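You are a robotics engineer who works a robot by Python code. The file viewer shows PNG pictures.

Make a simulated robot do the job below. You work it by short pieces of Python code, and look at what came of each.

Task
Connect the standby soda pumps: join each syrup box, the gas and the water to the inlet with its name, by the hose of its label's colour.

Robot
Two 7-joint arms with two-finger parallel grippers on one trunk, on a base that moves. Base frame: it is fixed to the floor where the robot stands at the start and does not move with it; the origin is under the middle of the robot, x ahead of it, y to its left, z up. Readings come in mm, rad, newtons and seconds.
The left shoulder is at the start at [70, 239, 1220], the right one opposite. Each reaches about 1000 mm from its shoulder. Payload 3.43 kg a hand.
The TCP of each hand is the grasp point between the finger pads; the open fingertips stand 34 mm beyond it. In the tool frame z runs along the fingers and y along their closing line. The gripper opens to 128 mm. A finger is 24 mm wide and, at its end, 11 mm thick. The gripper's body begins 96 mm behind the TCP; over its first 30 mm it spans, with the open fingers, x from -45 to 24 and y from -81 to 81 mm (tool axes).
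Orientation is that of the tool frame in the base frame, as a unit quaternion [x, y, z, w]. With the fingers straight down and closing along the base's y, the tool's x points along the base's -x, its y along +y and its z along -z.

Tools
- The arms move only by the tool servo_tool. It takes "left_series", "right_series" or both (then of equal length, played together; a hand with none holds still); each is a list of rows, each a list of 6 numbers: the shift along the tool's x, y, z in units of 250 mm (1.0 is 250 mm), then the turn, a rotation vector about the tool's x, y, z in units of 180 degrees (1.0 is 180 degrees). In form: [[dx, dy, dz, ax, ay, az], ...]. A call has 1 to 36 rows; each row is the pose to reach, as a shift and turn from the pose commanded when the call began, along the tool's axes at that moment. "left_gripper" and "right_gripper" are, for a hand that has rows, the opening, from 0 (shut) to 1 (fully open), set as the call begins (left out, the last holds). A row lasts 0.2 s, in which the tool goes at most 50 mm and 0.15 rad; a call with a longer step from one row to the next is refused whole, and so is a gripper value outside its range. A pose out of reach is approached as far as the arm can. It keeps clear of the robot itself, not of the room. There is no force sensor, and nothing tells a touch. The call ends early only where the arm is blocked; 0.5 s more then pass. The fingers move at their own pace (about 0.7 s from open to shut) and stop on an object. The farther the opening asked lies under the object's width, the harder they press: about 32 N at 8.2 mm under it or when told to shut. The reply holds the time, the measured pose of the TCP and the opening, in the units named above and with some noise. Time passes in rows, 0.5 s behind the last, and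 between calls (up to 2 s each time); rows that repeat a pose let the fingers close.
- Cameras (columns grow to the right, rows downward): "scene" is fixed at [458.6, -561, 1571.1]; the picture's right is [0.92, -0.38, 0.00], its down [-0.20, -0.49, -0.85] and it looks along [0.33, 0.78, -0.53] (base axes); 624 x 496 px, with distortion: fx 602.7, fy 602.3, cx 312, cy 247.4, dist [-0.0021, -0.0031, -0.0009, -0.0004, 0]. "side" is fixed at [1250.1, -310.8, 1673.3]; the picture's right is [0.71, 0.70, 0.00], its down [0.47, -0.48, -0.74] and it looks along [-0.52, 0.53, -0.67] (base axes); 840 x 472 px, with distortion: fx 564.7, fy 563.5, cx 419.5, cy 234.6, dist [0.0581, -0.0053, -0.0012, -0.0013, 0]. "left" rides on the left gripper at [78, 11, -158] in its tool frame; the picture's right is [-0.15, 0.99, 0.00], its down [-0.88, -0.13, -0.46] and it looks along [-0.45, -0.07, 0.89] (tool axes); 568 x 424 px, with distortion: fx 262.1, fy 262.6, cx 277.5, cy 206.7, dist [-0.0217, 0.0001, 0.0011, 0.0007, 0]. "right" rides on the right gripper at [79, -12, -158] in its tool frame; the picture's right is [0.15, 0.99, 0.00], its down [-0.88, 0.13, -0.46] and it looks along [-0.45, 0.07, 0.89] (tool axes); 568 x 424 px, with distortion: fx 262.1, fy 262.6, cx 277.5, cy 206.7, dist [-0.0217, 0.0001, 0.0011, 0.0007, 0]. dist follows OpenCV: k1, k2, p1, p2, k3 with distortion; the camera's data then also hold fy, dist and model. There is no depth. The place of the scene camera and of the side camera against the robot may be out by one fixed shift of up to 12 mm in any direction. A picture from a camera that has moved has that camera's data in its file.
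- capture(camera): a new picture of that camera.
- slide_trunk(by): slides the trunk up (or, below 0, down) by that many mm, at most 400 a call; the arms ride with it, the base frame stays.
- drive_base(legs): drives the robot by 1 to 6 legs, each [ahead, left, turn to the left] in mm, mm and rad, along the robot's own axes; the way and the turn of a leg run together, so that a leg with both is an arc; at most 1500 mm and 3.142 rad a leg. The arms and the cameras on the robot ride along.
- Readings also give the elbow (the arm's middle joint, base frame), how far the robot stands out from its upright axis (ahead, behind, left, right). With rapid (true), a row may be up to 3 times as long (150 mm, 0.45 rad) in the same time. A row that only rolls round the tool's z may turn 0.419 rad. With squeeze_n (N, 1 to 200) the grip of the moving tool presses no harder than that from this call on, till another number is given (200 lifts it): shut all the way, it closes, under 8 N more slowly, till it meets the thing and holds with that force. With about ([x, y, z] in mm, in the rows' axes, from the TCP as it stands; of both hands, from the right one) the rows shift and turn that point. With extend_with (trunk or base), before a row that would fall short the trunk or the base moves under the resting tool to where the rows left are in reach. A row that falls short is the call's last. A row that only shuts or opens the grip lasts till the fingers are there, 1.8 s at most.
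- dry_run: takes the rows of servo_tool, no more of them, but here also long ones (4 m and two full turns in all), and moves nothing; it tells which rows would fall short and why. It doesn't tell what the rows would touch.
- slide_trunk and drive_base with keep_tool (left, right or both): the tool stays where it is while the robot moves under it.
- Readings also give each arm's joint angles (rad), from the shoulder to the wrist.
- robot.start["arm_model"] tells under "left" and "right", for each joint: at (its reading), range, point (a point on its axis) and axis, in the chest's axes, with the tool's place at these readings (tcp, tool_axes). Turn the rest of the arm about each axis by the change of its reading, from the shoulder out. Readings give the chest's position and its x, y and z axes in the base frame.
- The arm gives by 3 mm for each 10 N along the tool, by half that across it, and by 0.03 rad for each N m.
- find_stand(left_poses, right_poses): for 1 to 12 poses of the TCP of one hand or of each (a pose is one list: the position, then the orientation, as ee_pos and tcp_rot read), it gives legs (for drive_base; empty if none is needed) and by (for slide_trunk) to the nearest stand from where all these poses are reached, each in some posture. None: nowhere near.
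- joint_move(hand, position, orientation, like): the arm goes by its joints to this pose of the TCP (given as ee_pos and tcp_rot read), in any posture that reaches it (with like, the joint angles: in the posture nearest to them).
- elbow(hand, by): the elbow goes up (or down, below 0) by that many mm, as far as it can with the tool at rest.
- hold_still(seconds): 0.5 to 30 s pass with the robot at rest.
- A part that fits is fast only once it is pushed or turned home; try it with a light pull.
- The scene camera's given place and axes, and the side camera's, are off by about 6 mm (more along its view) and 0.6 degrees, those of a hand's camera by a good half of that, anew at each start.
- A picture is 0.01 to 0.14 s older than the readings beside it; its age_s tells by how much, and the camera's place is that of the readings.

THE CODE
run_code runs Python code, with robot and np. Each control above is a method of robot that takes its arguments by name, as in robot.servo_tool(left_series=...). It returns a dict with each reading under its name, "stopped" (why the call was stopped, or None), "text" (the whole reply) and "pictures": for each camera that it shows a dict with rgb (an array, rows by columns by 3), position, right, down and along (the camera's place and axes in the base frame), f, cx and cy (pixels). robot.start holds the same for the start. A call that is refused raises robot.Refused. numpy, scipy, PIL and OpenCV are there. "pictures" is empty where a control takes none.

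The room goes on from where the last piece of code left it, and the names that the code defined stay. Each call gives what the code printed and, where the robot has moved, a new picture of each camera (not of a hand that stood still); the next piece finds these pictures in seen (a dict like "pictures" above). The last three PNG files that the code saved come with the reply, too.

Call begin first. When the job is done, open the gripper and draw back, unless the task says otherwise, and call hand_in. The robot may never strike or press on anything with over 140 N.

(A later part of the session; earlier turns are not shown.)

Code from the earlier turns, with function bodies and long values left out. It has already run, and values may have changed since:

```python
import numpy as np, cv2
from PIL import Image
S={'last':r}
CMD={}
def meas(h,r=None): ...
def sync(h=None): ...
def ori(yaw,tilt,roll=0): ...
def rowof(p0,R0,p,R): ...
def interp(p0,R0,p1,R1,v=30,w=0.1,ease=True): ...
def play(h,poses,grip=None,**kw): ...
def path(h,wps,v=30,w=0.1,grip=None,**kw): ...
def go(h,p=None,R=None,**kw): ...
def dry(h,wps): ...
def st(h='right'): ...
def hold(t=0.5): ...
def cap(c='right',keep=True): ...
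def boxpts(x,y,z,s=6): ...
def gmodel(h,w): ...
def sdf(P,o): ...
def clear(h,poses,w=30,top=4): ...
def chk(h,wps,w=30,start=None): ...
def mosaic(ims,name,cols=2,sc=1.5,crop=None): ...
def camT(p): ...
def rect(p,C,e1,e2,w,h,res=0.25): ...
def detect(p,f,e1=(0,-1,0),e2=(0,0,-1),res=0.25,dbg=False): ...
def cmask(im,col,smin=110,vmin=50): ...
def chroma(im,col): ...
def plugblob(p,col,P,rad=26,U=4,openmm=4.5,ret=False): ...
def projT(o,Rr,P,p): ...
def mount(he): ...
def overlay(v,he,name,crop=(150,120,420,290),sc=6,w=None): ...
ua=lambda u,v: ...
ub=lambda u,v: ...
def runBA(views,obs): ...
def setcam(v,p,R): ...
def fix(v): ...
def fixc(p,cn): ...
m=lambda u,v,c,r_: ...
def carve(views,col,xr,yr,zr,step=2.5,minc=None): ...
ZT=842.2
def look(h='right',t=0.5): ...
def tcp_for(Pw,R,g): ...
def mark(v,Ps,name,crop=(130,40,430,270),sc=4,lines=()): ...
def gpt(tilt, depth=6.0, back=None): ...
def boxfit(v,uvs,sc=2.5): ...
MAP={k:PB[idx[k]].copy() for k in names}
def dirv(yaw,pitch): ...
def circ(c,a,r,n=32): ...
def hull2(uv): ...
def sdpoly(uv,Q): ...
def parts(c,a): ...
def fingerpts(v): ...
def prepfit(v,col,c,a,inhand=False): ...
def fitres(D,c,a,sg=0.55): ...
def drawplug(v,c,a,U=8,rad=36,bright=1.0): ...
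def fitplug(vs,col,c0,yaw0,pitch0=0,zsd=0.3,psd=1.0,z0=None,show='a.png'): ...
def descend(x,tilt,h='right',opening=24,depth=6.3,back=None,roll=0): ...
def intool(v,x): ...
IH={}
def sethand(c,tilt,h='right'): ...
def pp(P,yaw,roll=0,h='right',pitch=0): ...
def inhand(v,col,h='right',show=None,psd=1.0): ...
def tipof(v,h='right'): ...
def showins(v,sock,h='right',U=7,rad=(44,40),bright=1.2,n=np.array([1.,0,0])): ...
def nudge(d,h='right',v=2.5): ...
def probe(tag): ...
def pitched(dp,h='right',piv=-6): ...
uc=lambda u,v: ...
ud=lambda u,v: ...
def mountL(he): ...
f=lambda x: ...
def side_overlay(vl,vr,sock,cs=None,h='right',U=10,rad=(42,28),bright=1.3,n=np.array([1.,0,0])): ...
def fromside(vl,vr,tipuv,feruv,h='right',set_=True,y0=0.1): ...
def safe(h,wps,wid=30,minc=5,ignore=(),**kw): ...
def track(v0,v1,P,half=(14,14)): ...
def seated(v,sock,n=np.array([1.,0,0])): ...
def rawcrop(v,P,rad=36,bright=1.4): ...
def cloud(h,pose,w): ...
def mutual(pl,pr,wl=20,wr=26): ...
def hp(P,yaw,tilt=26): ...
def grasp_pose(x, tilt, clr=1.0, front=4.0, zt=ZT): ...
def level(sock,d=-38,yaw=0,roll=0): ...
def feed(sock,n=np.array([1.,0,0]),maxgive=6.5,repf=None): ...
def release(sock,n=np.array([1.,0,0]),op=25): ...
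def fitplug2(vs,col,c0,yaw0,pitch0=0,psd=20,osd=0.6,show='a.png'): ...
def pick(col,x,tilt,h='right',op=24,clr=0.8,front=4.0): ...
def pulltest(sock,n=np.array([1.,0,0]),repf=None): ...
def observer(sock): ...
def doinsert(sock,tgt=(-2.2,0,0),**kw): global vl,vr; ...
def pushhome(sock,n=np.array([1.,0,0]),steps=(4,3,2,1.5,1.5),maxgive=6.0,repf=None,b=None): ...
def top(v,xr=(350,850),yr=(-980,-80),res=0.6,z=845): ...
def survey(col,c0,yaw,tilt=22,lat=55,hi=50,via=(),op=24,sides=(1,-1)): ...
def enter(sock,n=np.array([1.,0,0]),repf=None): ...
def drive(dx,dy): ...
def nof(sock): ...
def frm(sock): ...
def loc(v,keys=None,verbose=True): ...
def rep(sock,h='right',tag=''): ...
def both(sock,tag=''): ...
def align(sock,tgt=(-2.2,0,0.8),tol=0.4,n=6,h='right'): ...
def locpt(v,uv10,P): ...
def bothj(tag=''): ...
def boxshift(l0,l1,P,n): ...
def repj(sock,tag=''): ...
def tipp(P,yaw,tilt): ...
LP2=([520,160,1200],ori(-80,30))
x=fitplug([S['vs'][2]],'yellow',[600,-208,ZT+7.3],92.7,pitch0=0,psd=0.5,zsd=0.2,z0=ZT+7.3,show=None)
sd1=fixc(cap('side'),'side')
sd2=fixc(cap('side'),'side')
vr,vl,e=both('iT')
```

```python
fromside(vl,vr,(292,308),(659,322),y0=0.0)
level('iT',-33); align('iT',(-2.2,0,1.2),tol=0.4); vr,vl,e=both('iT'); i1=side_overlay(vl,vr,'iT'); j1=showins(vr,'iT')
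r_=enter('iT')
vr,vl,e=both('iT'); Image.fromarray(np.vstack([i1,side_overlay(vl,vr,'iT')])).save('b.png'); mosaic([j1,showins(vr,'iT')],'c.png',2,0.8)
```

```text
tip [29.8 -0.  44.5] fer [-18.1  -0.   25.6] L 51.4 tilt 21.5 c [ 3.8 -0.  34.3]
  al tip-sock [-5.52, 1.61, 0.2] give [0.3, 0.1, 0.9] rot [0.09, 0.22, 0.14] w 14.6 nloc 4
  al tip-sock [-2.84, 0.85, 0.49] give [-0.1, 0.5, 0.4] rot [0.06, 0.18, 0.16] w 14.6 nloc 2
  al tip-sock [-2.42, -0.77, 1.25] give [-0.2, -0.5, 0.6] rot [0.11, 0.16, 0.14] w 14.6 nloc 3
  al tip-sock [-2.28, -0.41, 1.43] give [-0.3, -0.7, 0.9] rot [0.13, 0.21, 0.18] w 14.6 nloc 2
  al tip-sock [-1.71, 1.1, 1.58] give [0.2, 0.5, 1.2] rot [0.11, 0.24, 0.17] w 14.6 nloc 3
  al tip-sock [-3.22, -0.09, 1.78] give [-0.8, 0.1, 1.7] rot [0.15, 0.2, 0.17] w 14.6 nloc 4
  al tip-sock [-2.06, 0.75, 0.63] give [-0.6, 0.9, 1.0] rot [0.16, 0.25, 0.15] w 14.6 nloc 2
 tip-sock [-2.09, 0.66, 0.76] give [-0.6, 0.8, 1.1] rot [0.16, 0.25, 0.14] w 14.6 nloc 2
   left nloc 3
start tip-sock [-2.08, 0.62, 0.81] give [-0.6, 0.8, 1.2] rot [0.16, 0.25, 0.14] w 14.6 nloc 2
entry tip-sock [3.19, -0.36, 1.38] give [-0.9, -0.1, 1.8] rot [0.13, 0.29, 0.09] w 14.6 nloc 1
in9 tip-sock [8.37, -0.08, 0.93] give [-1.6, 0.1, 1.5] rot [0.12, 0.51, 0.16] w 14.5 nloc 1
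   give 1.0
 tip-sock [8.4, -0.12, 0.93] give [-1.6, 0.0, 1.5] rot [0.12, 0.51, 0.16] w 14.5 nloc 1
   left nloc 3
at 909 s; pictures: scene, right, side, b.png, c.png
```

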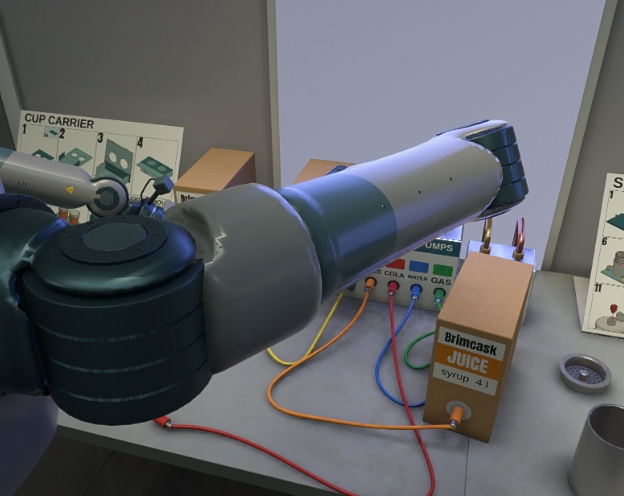

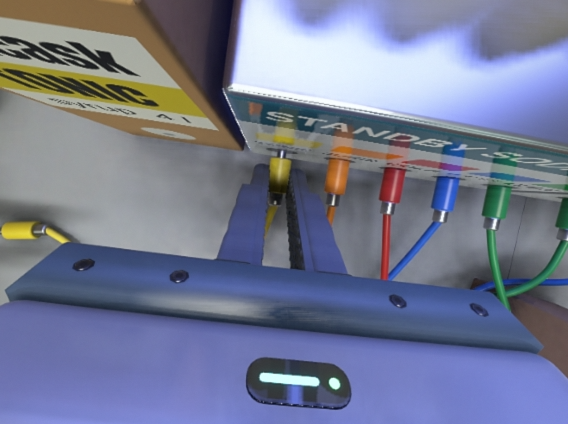

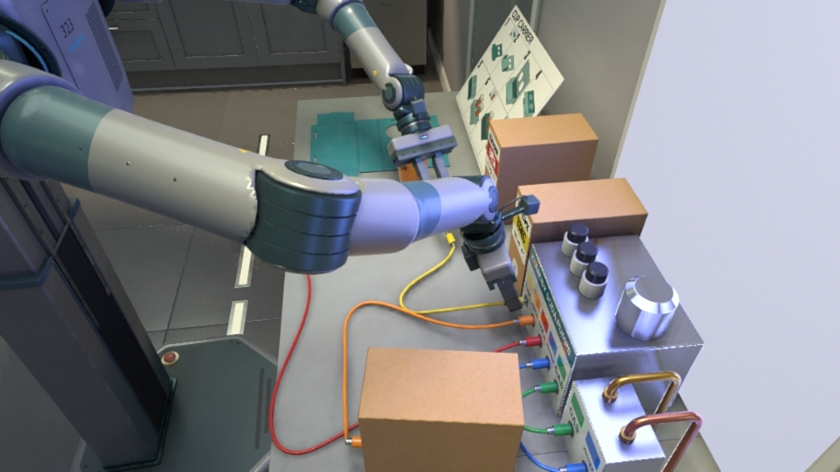

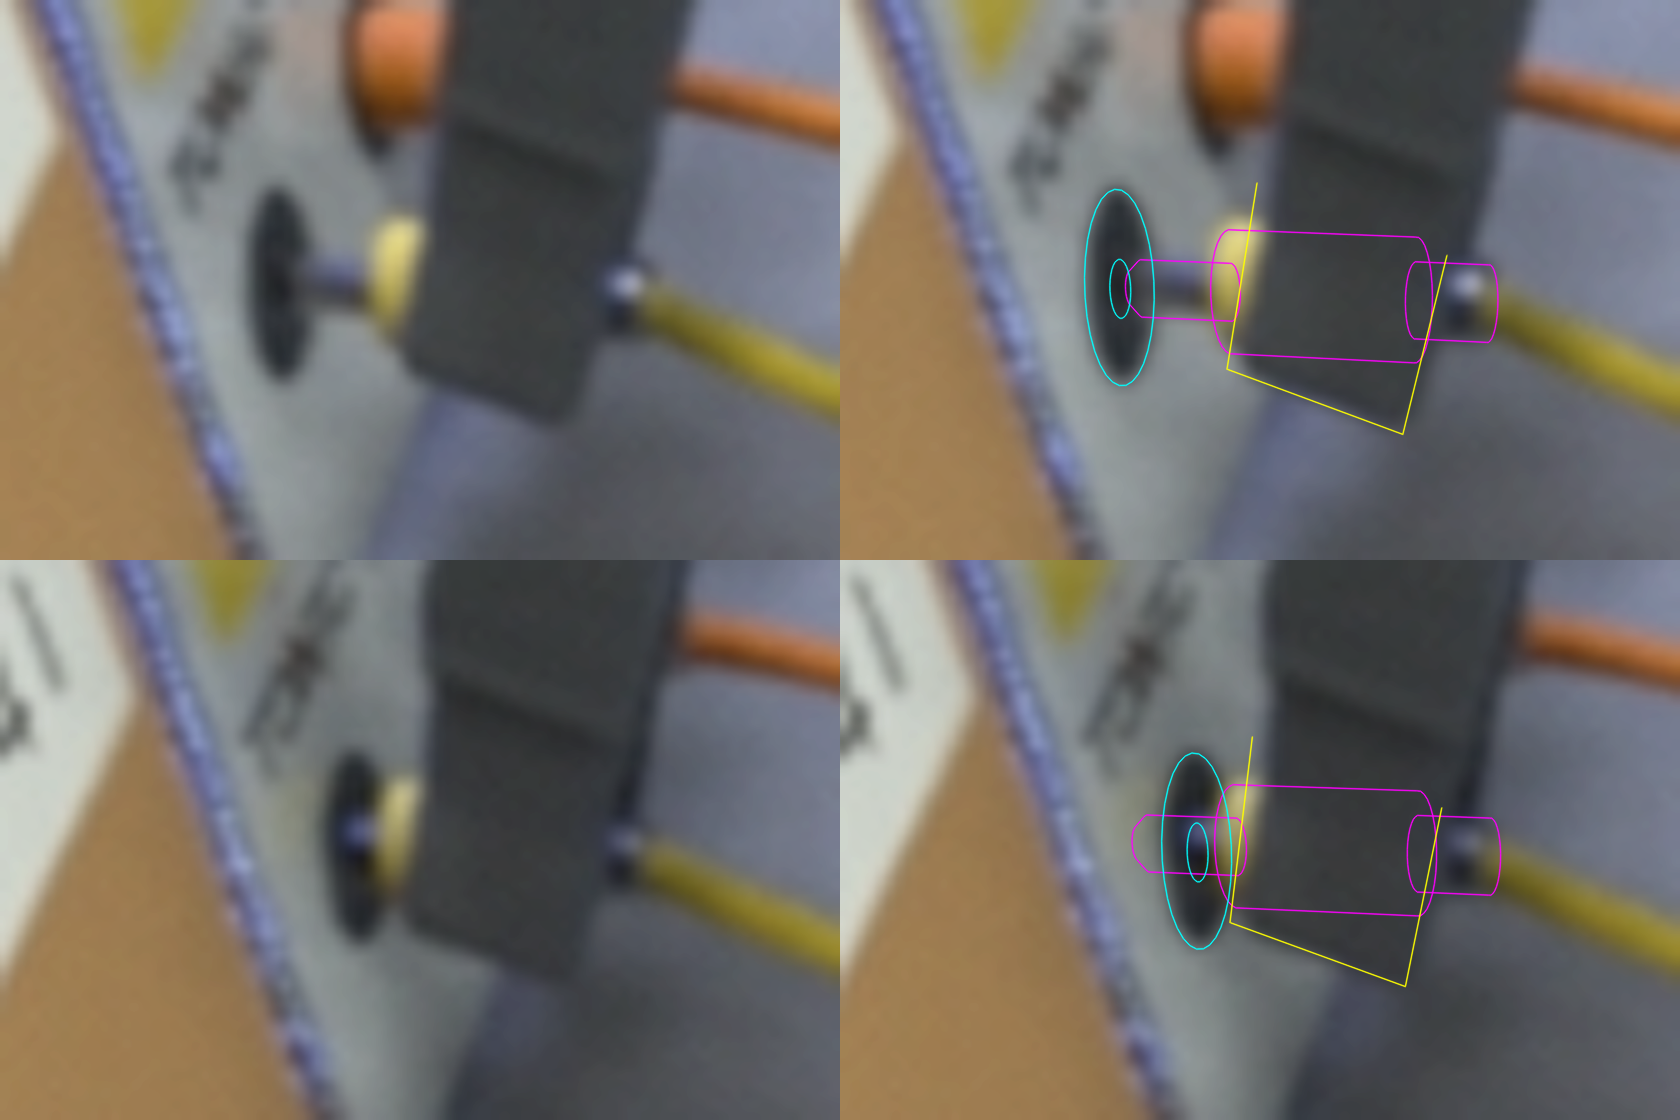

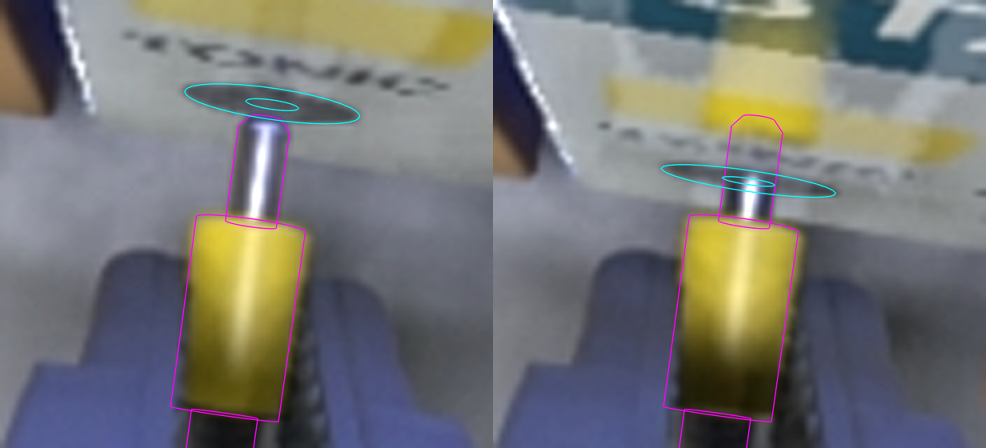

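```python
nudge([0,0,0.3],v=2)
v=pushhome('iT',steps=(5,2.5,2,1.5,1.5),b=-0.4,maxgive=5.6)
vl=loc(fix(cap('left')),verbose=False)
Image.fromarray(side_overlay(vl,v,'iT')).save('a.png'); Image.fromarray(showins(v,'iT')).save('b.png')
```

```text
start tip-sock [8.34, -0.1, 0.89] give [-1.6, 0.1, 1.2] rot [0.11, 0.65, 0.16] w 14.5 nloc 1
push tip-sock [8.9, 0.21, 0.21] give [-6.1, 0.6, 0.4] rot [-0.07, 0.43, 0.05] w 14.5 nloc 0
   give 5.7
at 912 s; pictures: scene, side, a.png, b.png
```

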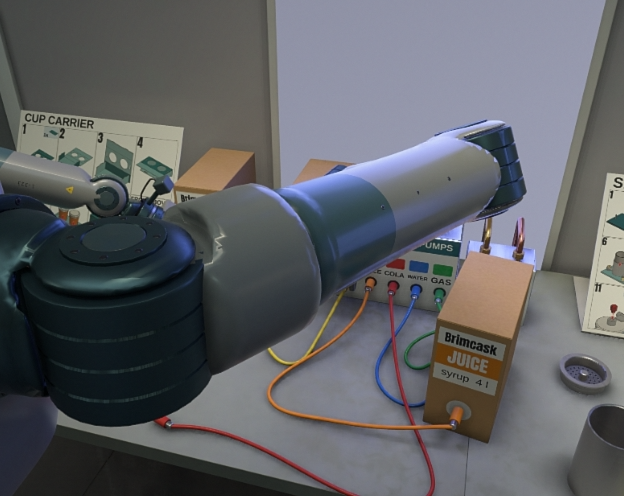

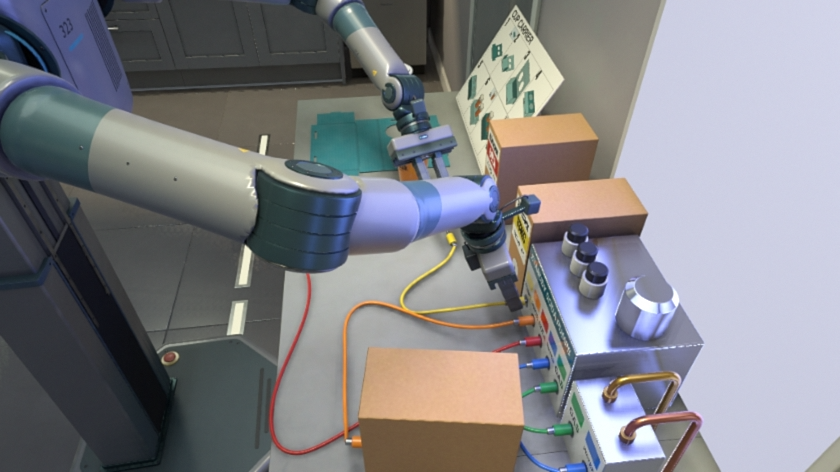

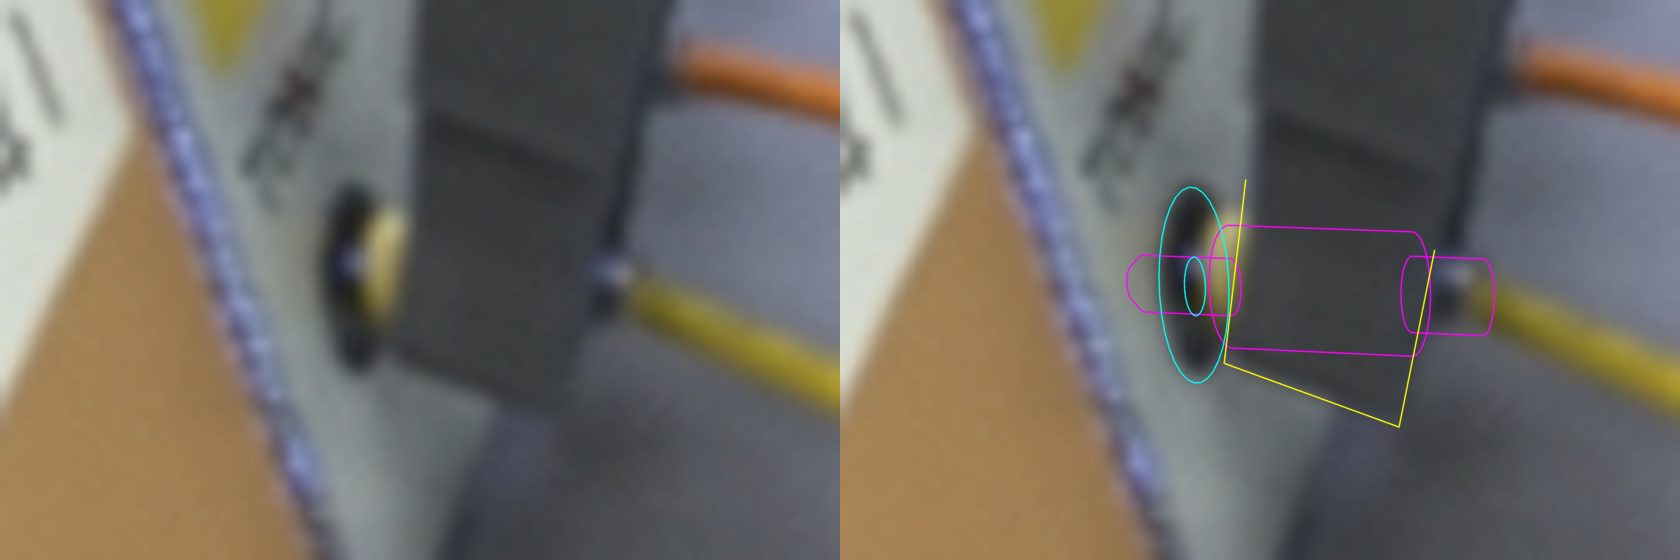

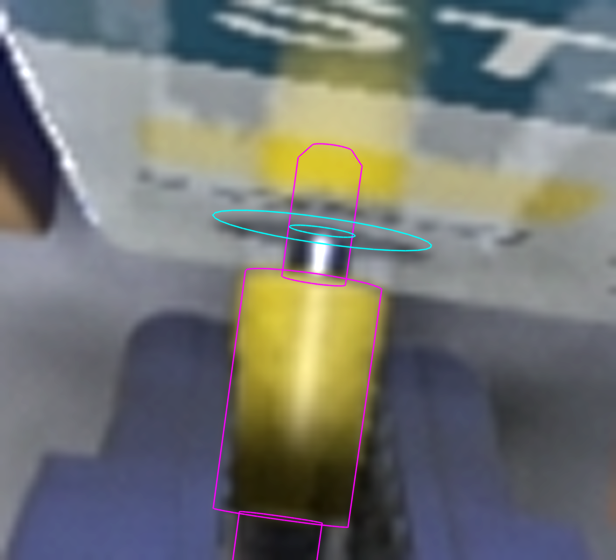

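```python
for d in (2,1.8,1.5):
    nudge([d,0,0],v=2); v,e=rep('iT',tag='push'); gv=-0.9-(v['tool'][0]-CMD['right'][0])[0]; print('  give',round(gv,1))
    if gv>6.3 or (e[0]>12.8 and gv>4.6): break
S['home']=(v,e,gv,-0.4)
vl=loc(fix(cap('left')),verbose=False)
Image.fromarray(side_overlay(vl,v,'iT')).save('a.png'); Image.fromarray(showins(v,'iT')).save('b.png')
```

```text
push tip-sock [12.26, -0.13, -0.04] give [-4.7, 0.2, 0.2] rot [-0.08, 0.46, 0.07] w 14.5 nloc 0
  give 3.8
push tip-sock [12.9, 0.17, 0.6] give [-5.8, 0.6, 1.0] rot [-0.07, 0.65, -0.07] w 14.5 nloc 0
  give 4.9
at 915 s; pictures: scene, right, side, a.png, b.png
```

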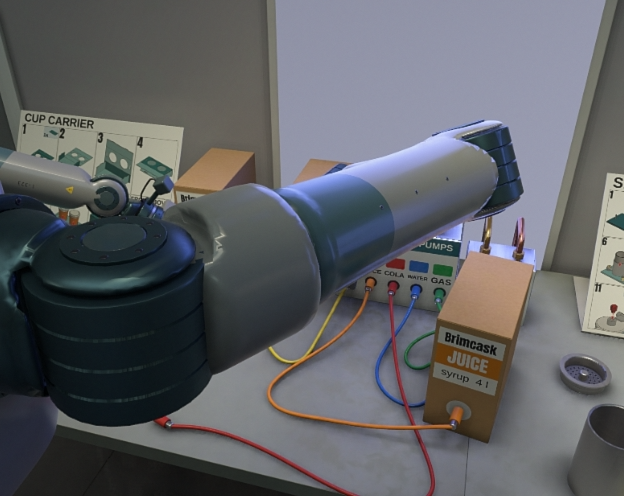

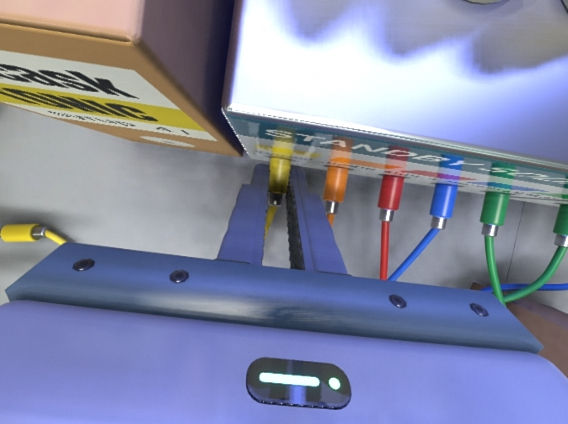

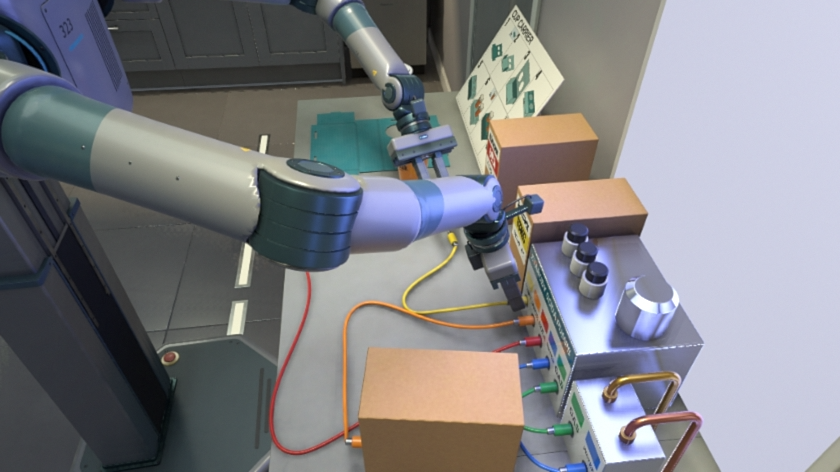

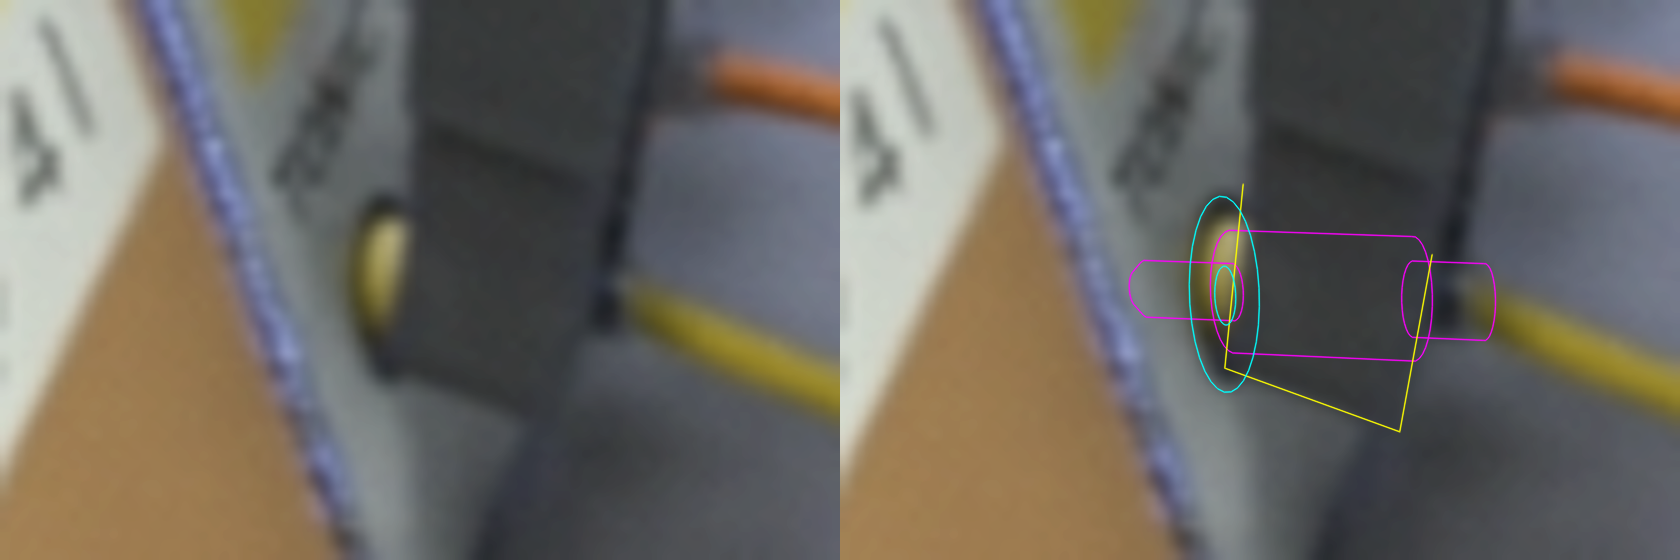

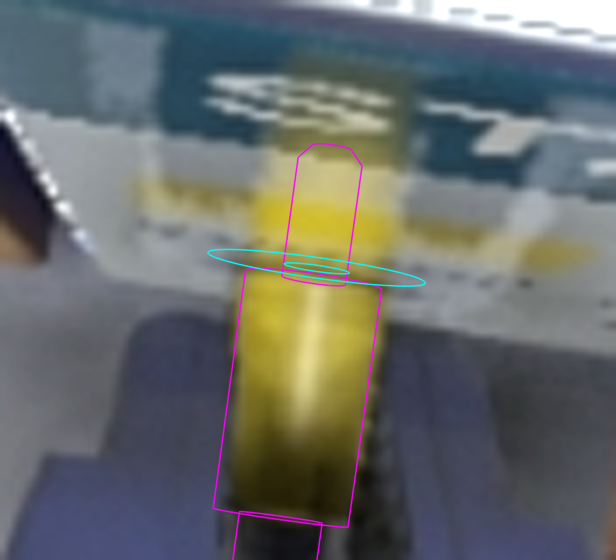

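```python
v,e,gv,b=S['home']; S['home']=(v,e,5.4,b)
pulltest('iT')
vr,vl=release('iT')
safe('left',[([620,-118,1080],ori(-72,38)),LP2],22)
safe('right',[([720,-470,1000],ori(5,22)),([660,-380,1020],ori(30,18))],25)
v=loc(look('right')); Image.fromarray(top(v,(520,840),(-600,-150),0.4,z=848)).save('b.png')
```

```text
relax tip-sock [12.72, -0.1, 0.48] give [-0.6, 0.1, 0.5] rot [0.07, 0.15, 0.11] w 14.5 nloc 0
pull tip-sock [14.0, -0.14, 0.89] give [2.2, 0.3, 0.6] rot [-0.01, -0.24, -0.07] w 14.5 nloc 1
pull give 2.6 plug moved (left cam): relax ([0.15, 0.0, -2.12], 0.99) pull ([0.5, 0.0, -2.2], 0.99)
reseat tip-sock [13.09, -0.33, 0.78] give [-4.4, -0.1, 0.9] rot [0.01, 0.38, 0.13] w 14.5 nloc 0
[('body-cup', 53.7), ('finger-cup', 65.5), ('body-cola', 67.9), ('wrist-cup', 81.2)]
[('finger-pump', 33.9), ('finger-tonic', 35.7), ('body-tonic', 75.8), ('finger-table', 93.0)]
 loc ['tonic', 'LiT', 'LiJ', 'LiC', 'Ltonic'] [1.24, 0.68, -0.1] [0.02, -0.01, 0.02] rms 0.11
at 937 s; pictures: scene, right, left, side, a.png, b.png
```

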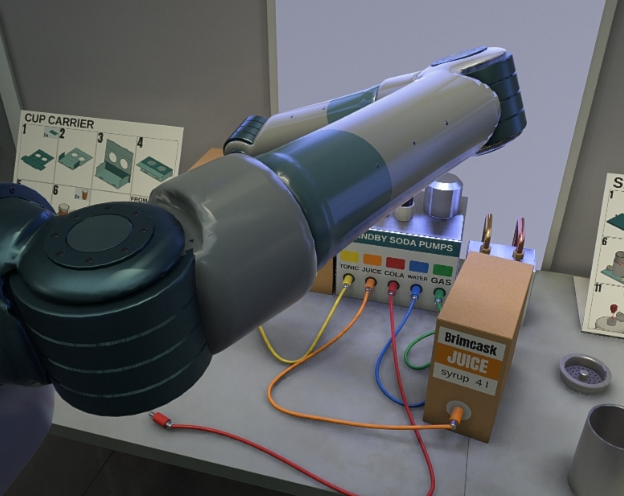

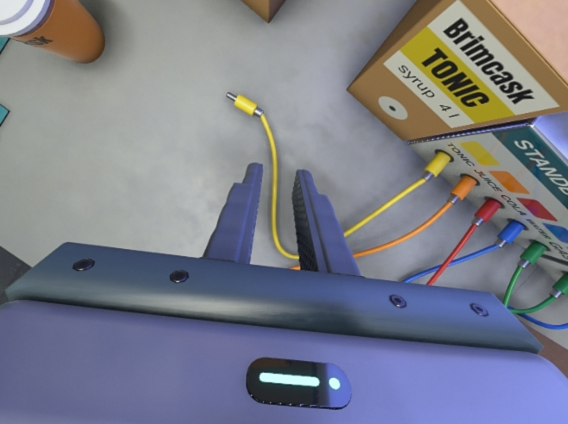

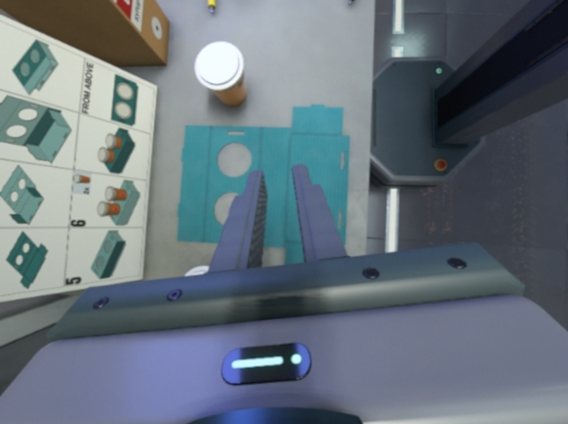

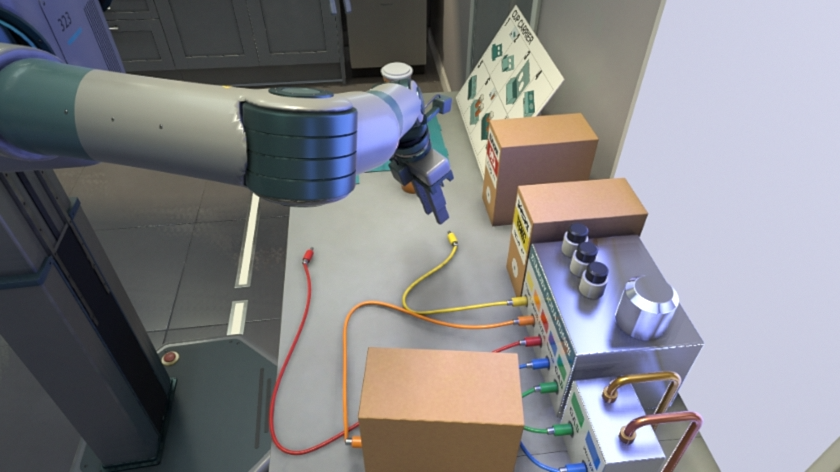

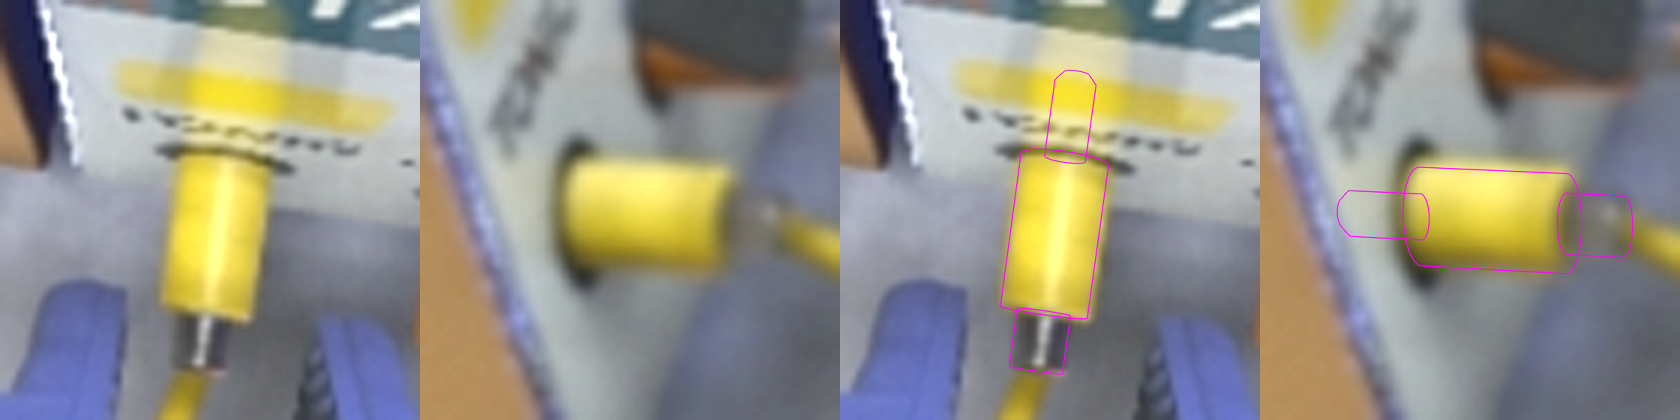

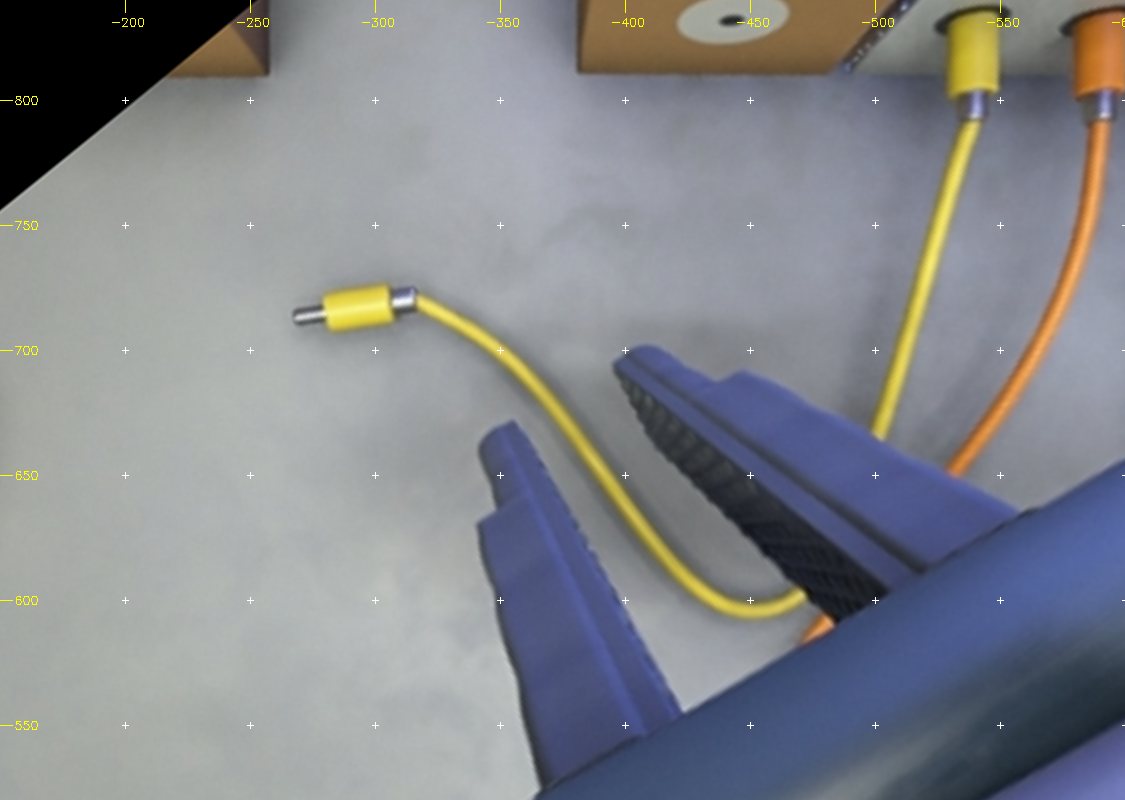

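```python
for yw in (99,94,90,86):
    for tl in (21,17):
        pg,R,g,dep=grasp_pose(np.array([717,-293,ZT+7.3,yw,0.]),tl,-2,4.5); print(yw,tl,clear('right',[(pg,R),(pg+[0,0,35],R)],26,top=3))
x0=np.array([717,-293,ZT+7.3,90,0.]); pg,R,g,dep=grasp_pose(x0,21,0.8,4.5)
vs=[]
safe('right',[(pg+[-90,0,60],R)],26,grip=26/128,v=20); vs.append(look('right'))
safe('right',[(pg+[-45,0,45],R)],26,v=15); vs.append(look('right'))
safe('right',[(pg+[0,0,35],R)],26,v=12); vs.append(look('right')); S['vs']=vs
xy1=fitplug2(vs,'yellow',[717,-293,ZT+7.3],99); st('right')
```

```text
99 21 [('finger-table', -1.9), ('body-tonic', 1.5), ('wrist-tonic', 37.5)]
99 17 [('finger-table', -2.0), ('body-tonic', 8.6), ('wrist-tonic', 41.3)]
94 21 [('finger-table', -1.9), ('body-tonic', 8.6), ('wrist-tonic', 43.5)]
94 17 [('finger-table', -2.0), ('body-tonic', 9.6), ('wrist-tonic', 47.2)]
90 21 [('finger-table', -1.9), ('body-tonic', 15.5), ('wrist-tonic', 48.9)]
90 17 [('finger-table', -2.0), ('body-tonic', 15.5), ('wrist-tonic', 52.4)]
86 21 [('finger-table', -1.9), ('body-tonic', 21.5), ('wrist-tonic', 54.7)]
86 17 [('finger-table', -2.0), ('body-tonic', 21.5), ('wrist-tonic', 56.2)]
[('finger-table', 60.8), ('body-tonic', 104.6), ('body-cola', 121.5), ('finger-tonic', 124.2)]
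[('finger-table', 45.8), ('body-tonic', 60.5), ('body-cola', 86.2), ('wrist-tonic', 101.8)]
[('body-tonic', 15.5), ('finger-table', 35.8), ('wrist-tonic', 57.2), ('body-cola', 64.4)]
plug [ 715.  -294.   853.5   98.5    0.2] sd [0.7 0.1 1.6 0.3 1.6] rms 0.113
right pos [ 716.9 -308.1  914.8] err [-0.1 -0.2  0.8] rerr [-0.04, 0.11, -0.17] w 26.0 q [1.4, 0.36, -1.874, 1.236, -1.335, 0.892, -0.775] elb [ 500.5 -626.2 1269.1] t 944.9
at 945 s; pictures: scene, right, side, a.png
```

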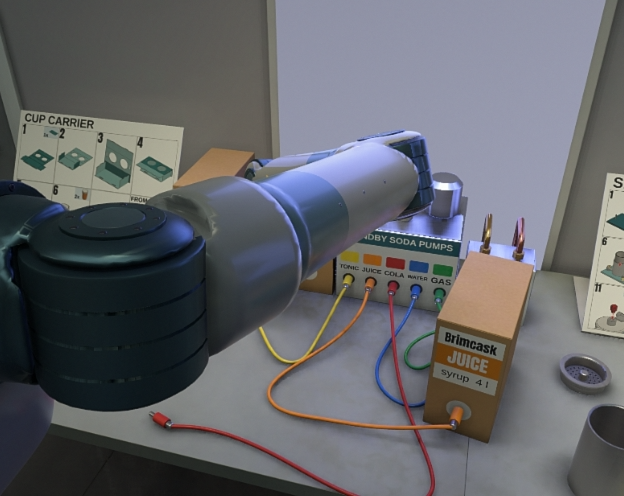

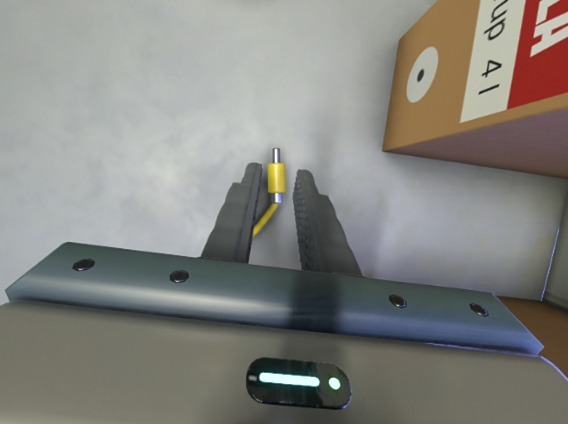

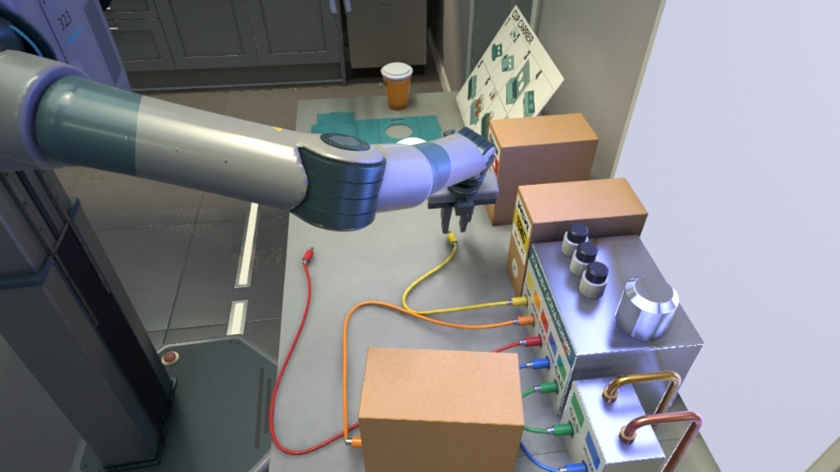

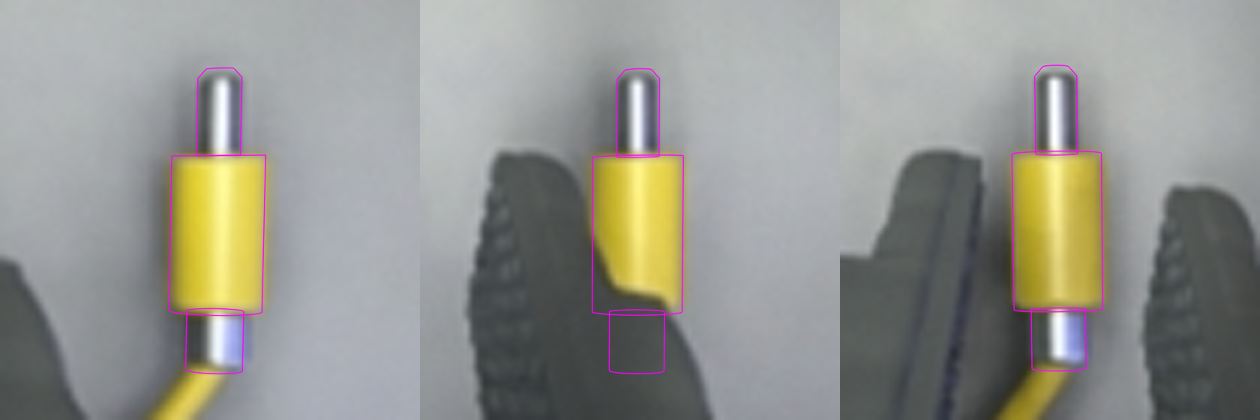

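```python
def pick2(col,x,tilt,gyaw,h='right',op=24,clr=-2.0,front=4.5):
    z0,p0=x[2],x[4]; F=lambda v,x:fitplug([v],col,x[:3],x[3],pitch0=p0,psd=0.5,zsd=0.2,z0=z0,show=None)
    G=lambda x:grasp_pose(np.r_[x[:3],gyaw,x[4]],tilt,clr,front)
    v=look(h); x=F(v,x); pg,R,g,dep=G(x); e=v['tool'][0]-CMD[h][0]
    safe(h,[(pg+[0,0,14]-e,R)],op,grip=op/128,v=10,w=0.07); v=look(h); x=F(v,x); e2=v['tool'][0]-CMD[h][0]; e=np.r_[e2[:2],(e[2]+e2[2])/2]
    pg,R,g,dep=G(x); go(h,pg-e,R,v=5); v1=look(h); x1=F(v1,x); c,a=intool(v1,x1); print(' before close',c,'want',g)
    if abs(c[1])>3 or np.linalg.norm(c-g)>4: raise RuntimeError('plug not where expected')
    play(h,[CMD[h]]*4,grip=0); v2=look(h); x1b=x1.copy(); x1b[3]=gyaw; x2=F(v2,x1b); c2,a2=intool(v2,x2); print(' closed',c2,a2,'w',v2['w'])
    sethand([c2[0],0.1,(c[2]+c2[2])/2],tilt,h)
    mosaic([drawplug(v1,x1[:3],dirv(*x1[3:])),drawplug(v2,v2['tool'][0]+v2['tool'][1]@IH[h]['c'],v2['tool'][1]@IH[h]['a'])],'a.png',2,0.8)
    return x2
x=np.array([716,-293.5,ZT+7.3,98.5,0])
x2=pick2('yellow',x,21,91.5,op=25,clr=-2.4,front=4.5); st('right')
```

```text
plug [ 716.9 -294.1  849.5   98.3    0. ] rms 0.127
[('finger-table', 10.4), ('body-tonic', 12.7), ('wrist-tonic', 47.4), ('body-cola', 62.4)]
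plug [ 716.7 -294.2  849.6   98.    -0. ] rms 0.181
plug [ 716.6 -293.8  849.6   98.    -0. ] rms 0.192
 before close [ 4.9 -0.2 30.1] want [ 4.5  0.  29.9]
plug [ 716.4 -294.6  849.5   90.1   -0. ] rms 0.152
 closed [ 4.5 -0.1 30.2] [0.9 0.  0.4] w 14.6
right pos [ 717.5 -309.9  875.8] err [-0.3 -0.9  1.7] rerr [-0.08, -0.07, -0.08] w 14.6 q [1.333, 0.333, -1.868, 1.155, -1.339, 0.874, -0.859] elb [ 499.2 -612.7 1245.7] t 951.3
at 951 s; pictures: scene, right, side, a.png
```

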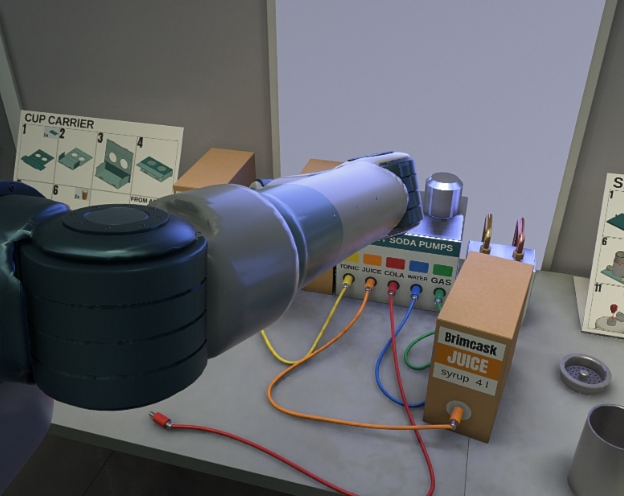

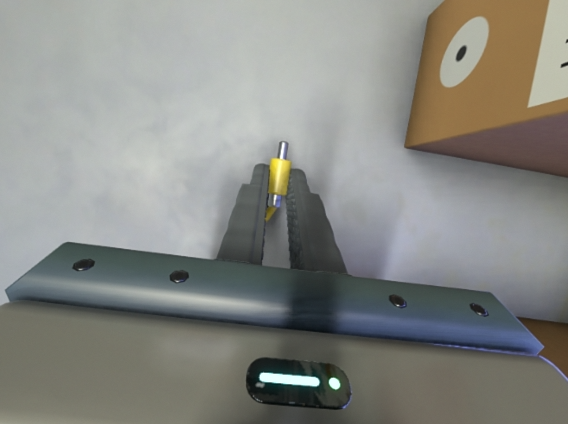

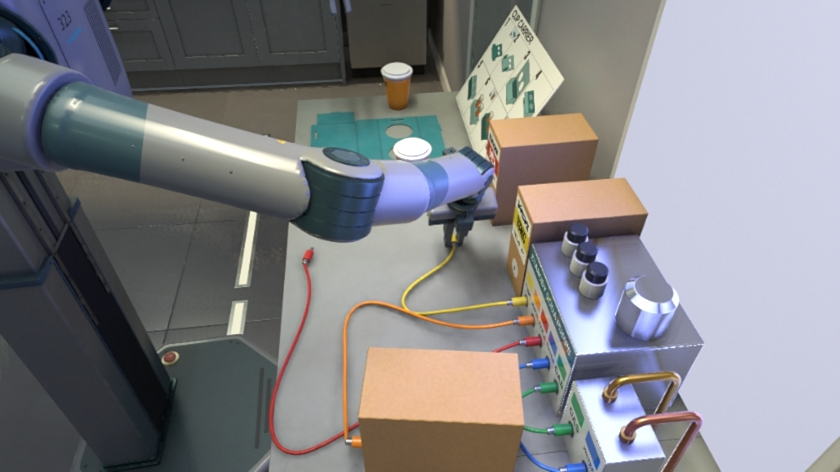

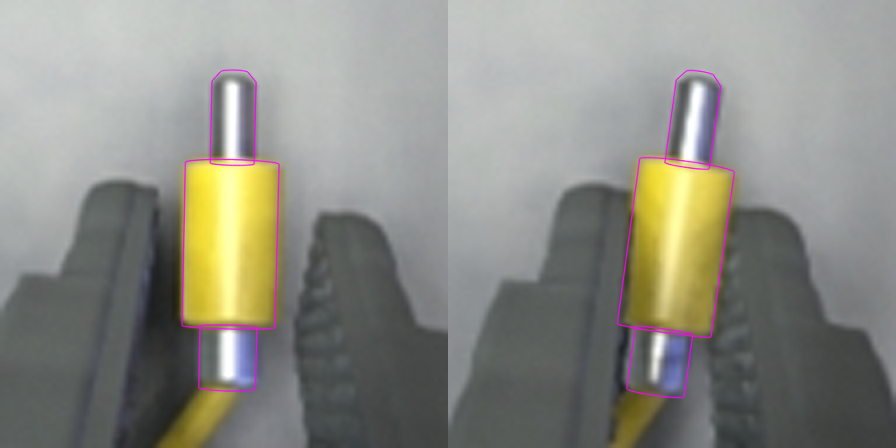

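```python
safe('right',[pp([712,-294,880],90),pp([712,-330,900],55),pp([735,-400,895],15),pp(MAP['tonic']+[-52,0,3],0),pp(MAP['tonic']+[-39,0,2.5],0)],15,ignore=('finger-table',),v=12,w=0.08)
print(chk('right',[pp(MAP['tonic']+[-12,0,2],0)],15))
y=MAP['tonic'][1]
for pl in (([690,y+215,965],ori(-72,52)),([690,y+200,985],ori(-72,50)),([700,y+195,985],ori(-76,48))):
    print(clear('left',[(np.array(pl[0],float),pl[1])],22),mutual(pl,CMD['right'],22,15),dry('left',[([620,y+400,1110],ori(-72,38)),pl]))
```

```text
[('finger-table', 6.7), ('body-tonic', 15.1), ('finger-tonic', 30.4), ('cam-tonic', 42.6)]
[('finger-tonic', 3.4), ('cam-tonic', 32.7), ('finger-pump', 35.4), ('finger-table', 37.9)]
[('body-cup', 24.6), ('finger-cup', 37.8), ('body-cola', 66.2), ('body-sign', 68.2)] 101.5 every row is in reach
[('body-cup', 48.2), ('finger-cup', 64.5), ('body-cola', 65.5), ('body-sign', 72.8)] 82.0 every row is in reach
[('body-cola', 50.0), ('body-cup', 51.9), ('body-sign', 58.0), ('finger-cup', 72.8)] 78.7 every row is in reach
at 960 s; pictures: scene, right, side
```

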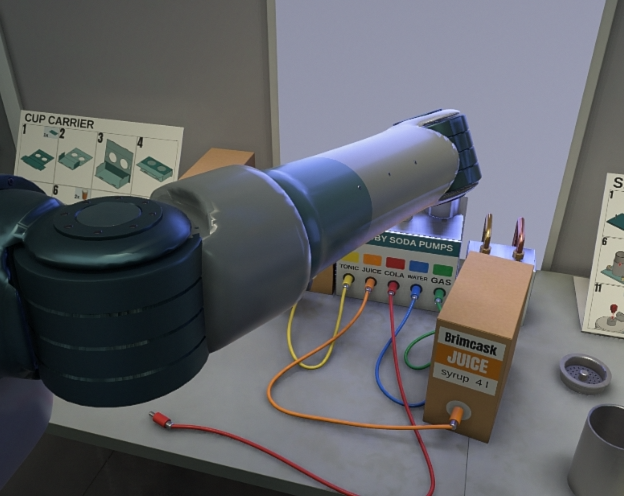

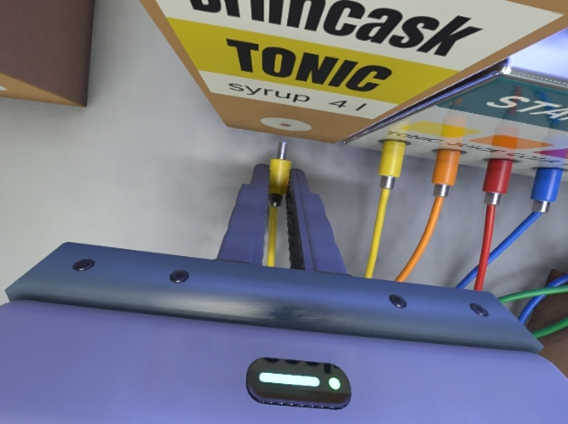

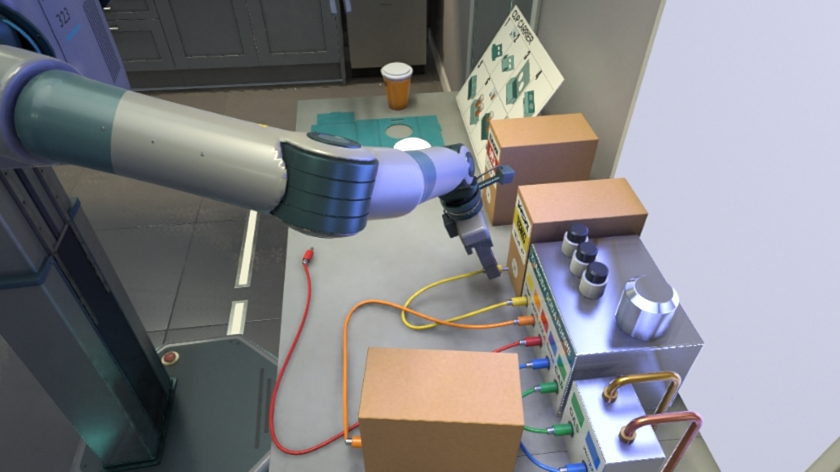

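```python
WT=[([620,y+400,1110],ori(-72,38)),([690,y+200,985],ori(-72,50))]
safe('left',WT,22); st('left')
vr,vl,e=both('tonic')
Image.fromarray(side_overlay(vl,vr,'tonic')).save('a.png'); Image.fromarray(showins(vr,'tonic')).save('b.png')
```

```text
[('finger-cup', 47.7), ('body-cup', 48.2), ('body-cola', 65.5), ('body-sign', 72.8)]
left pos [ 687.9 -232.9  984.4] err [-2.1  0.5 -0.6] rerr [0.04, 0.24, 0.01] w 21.9 q [1.29, 0.602, -1.719, 1.58, -1.363, 0.456, -0.576] elb [ 428.8  193.4 1248.9] t 964.8
 tip-sock [-11.89, -0.55, 2.54] give [-0.2, -0.7, 0.0] rot [0.16, -0.0, 0.05] w 14.5 nloc 1
   left nloc 3
at 965 s; pictures: scene, left, side, a.png, b.png
```

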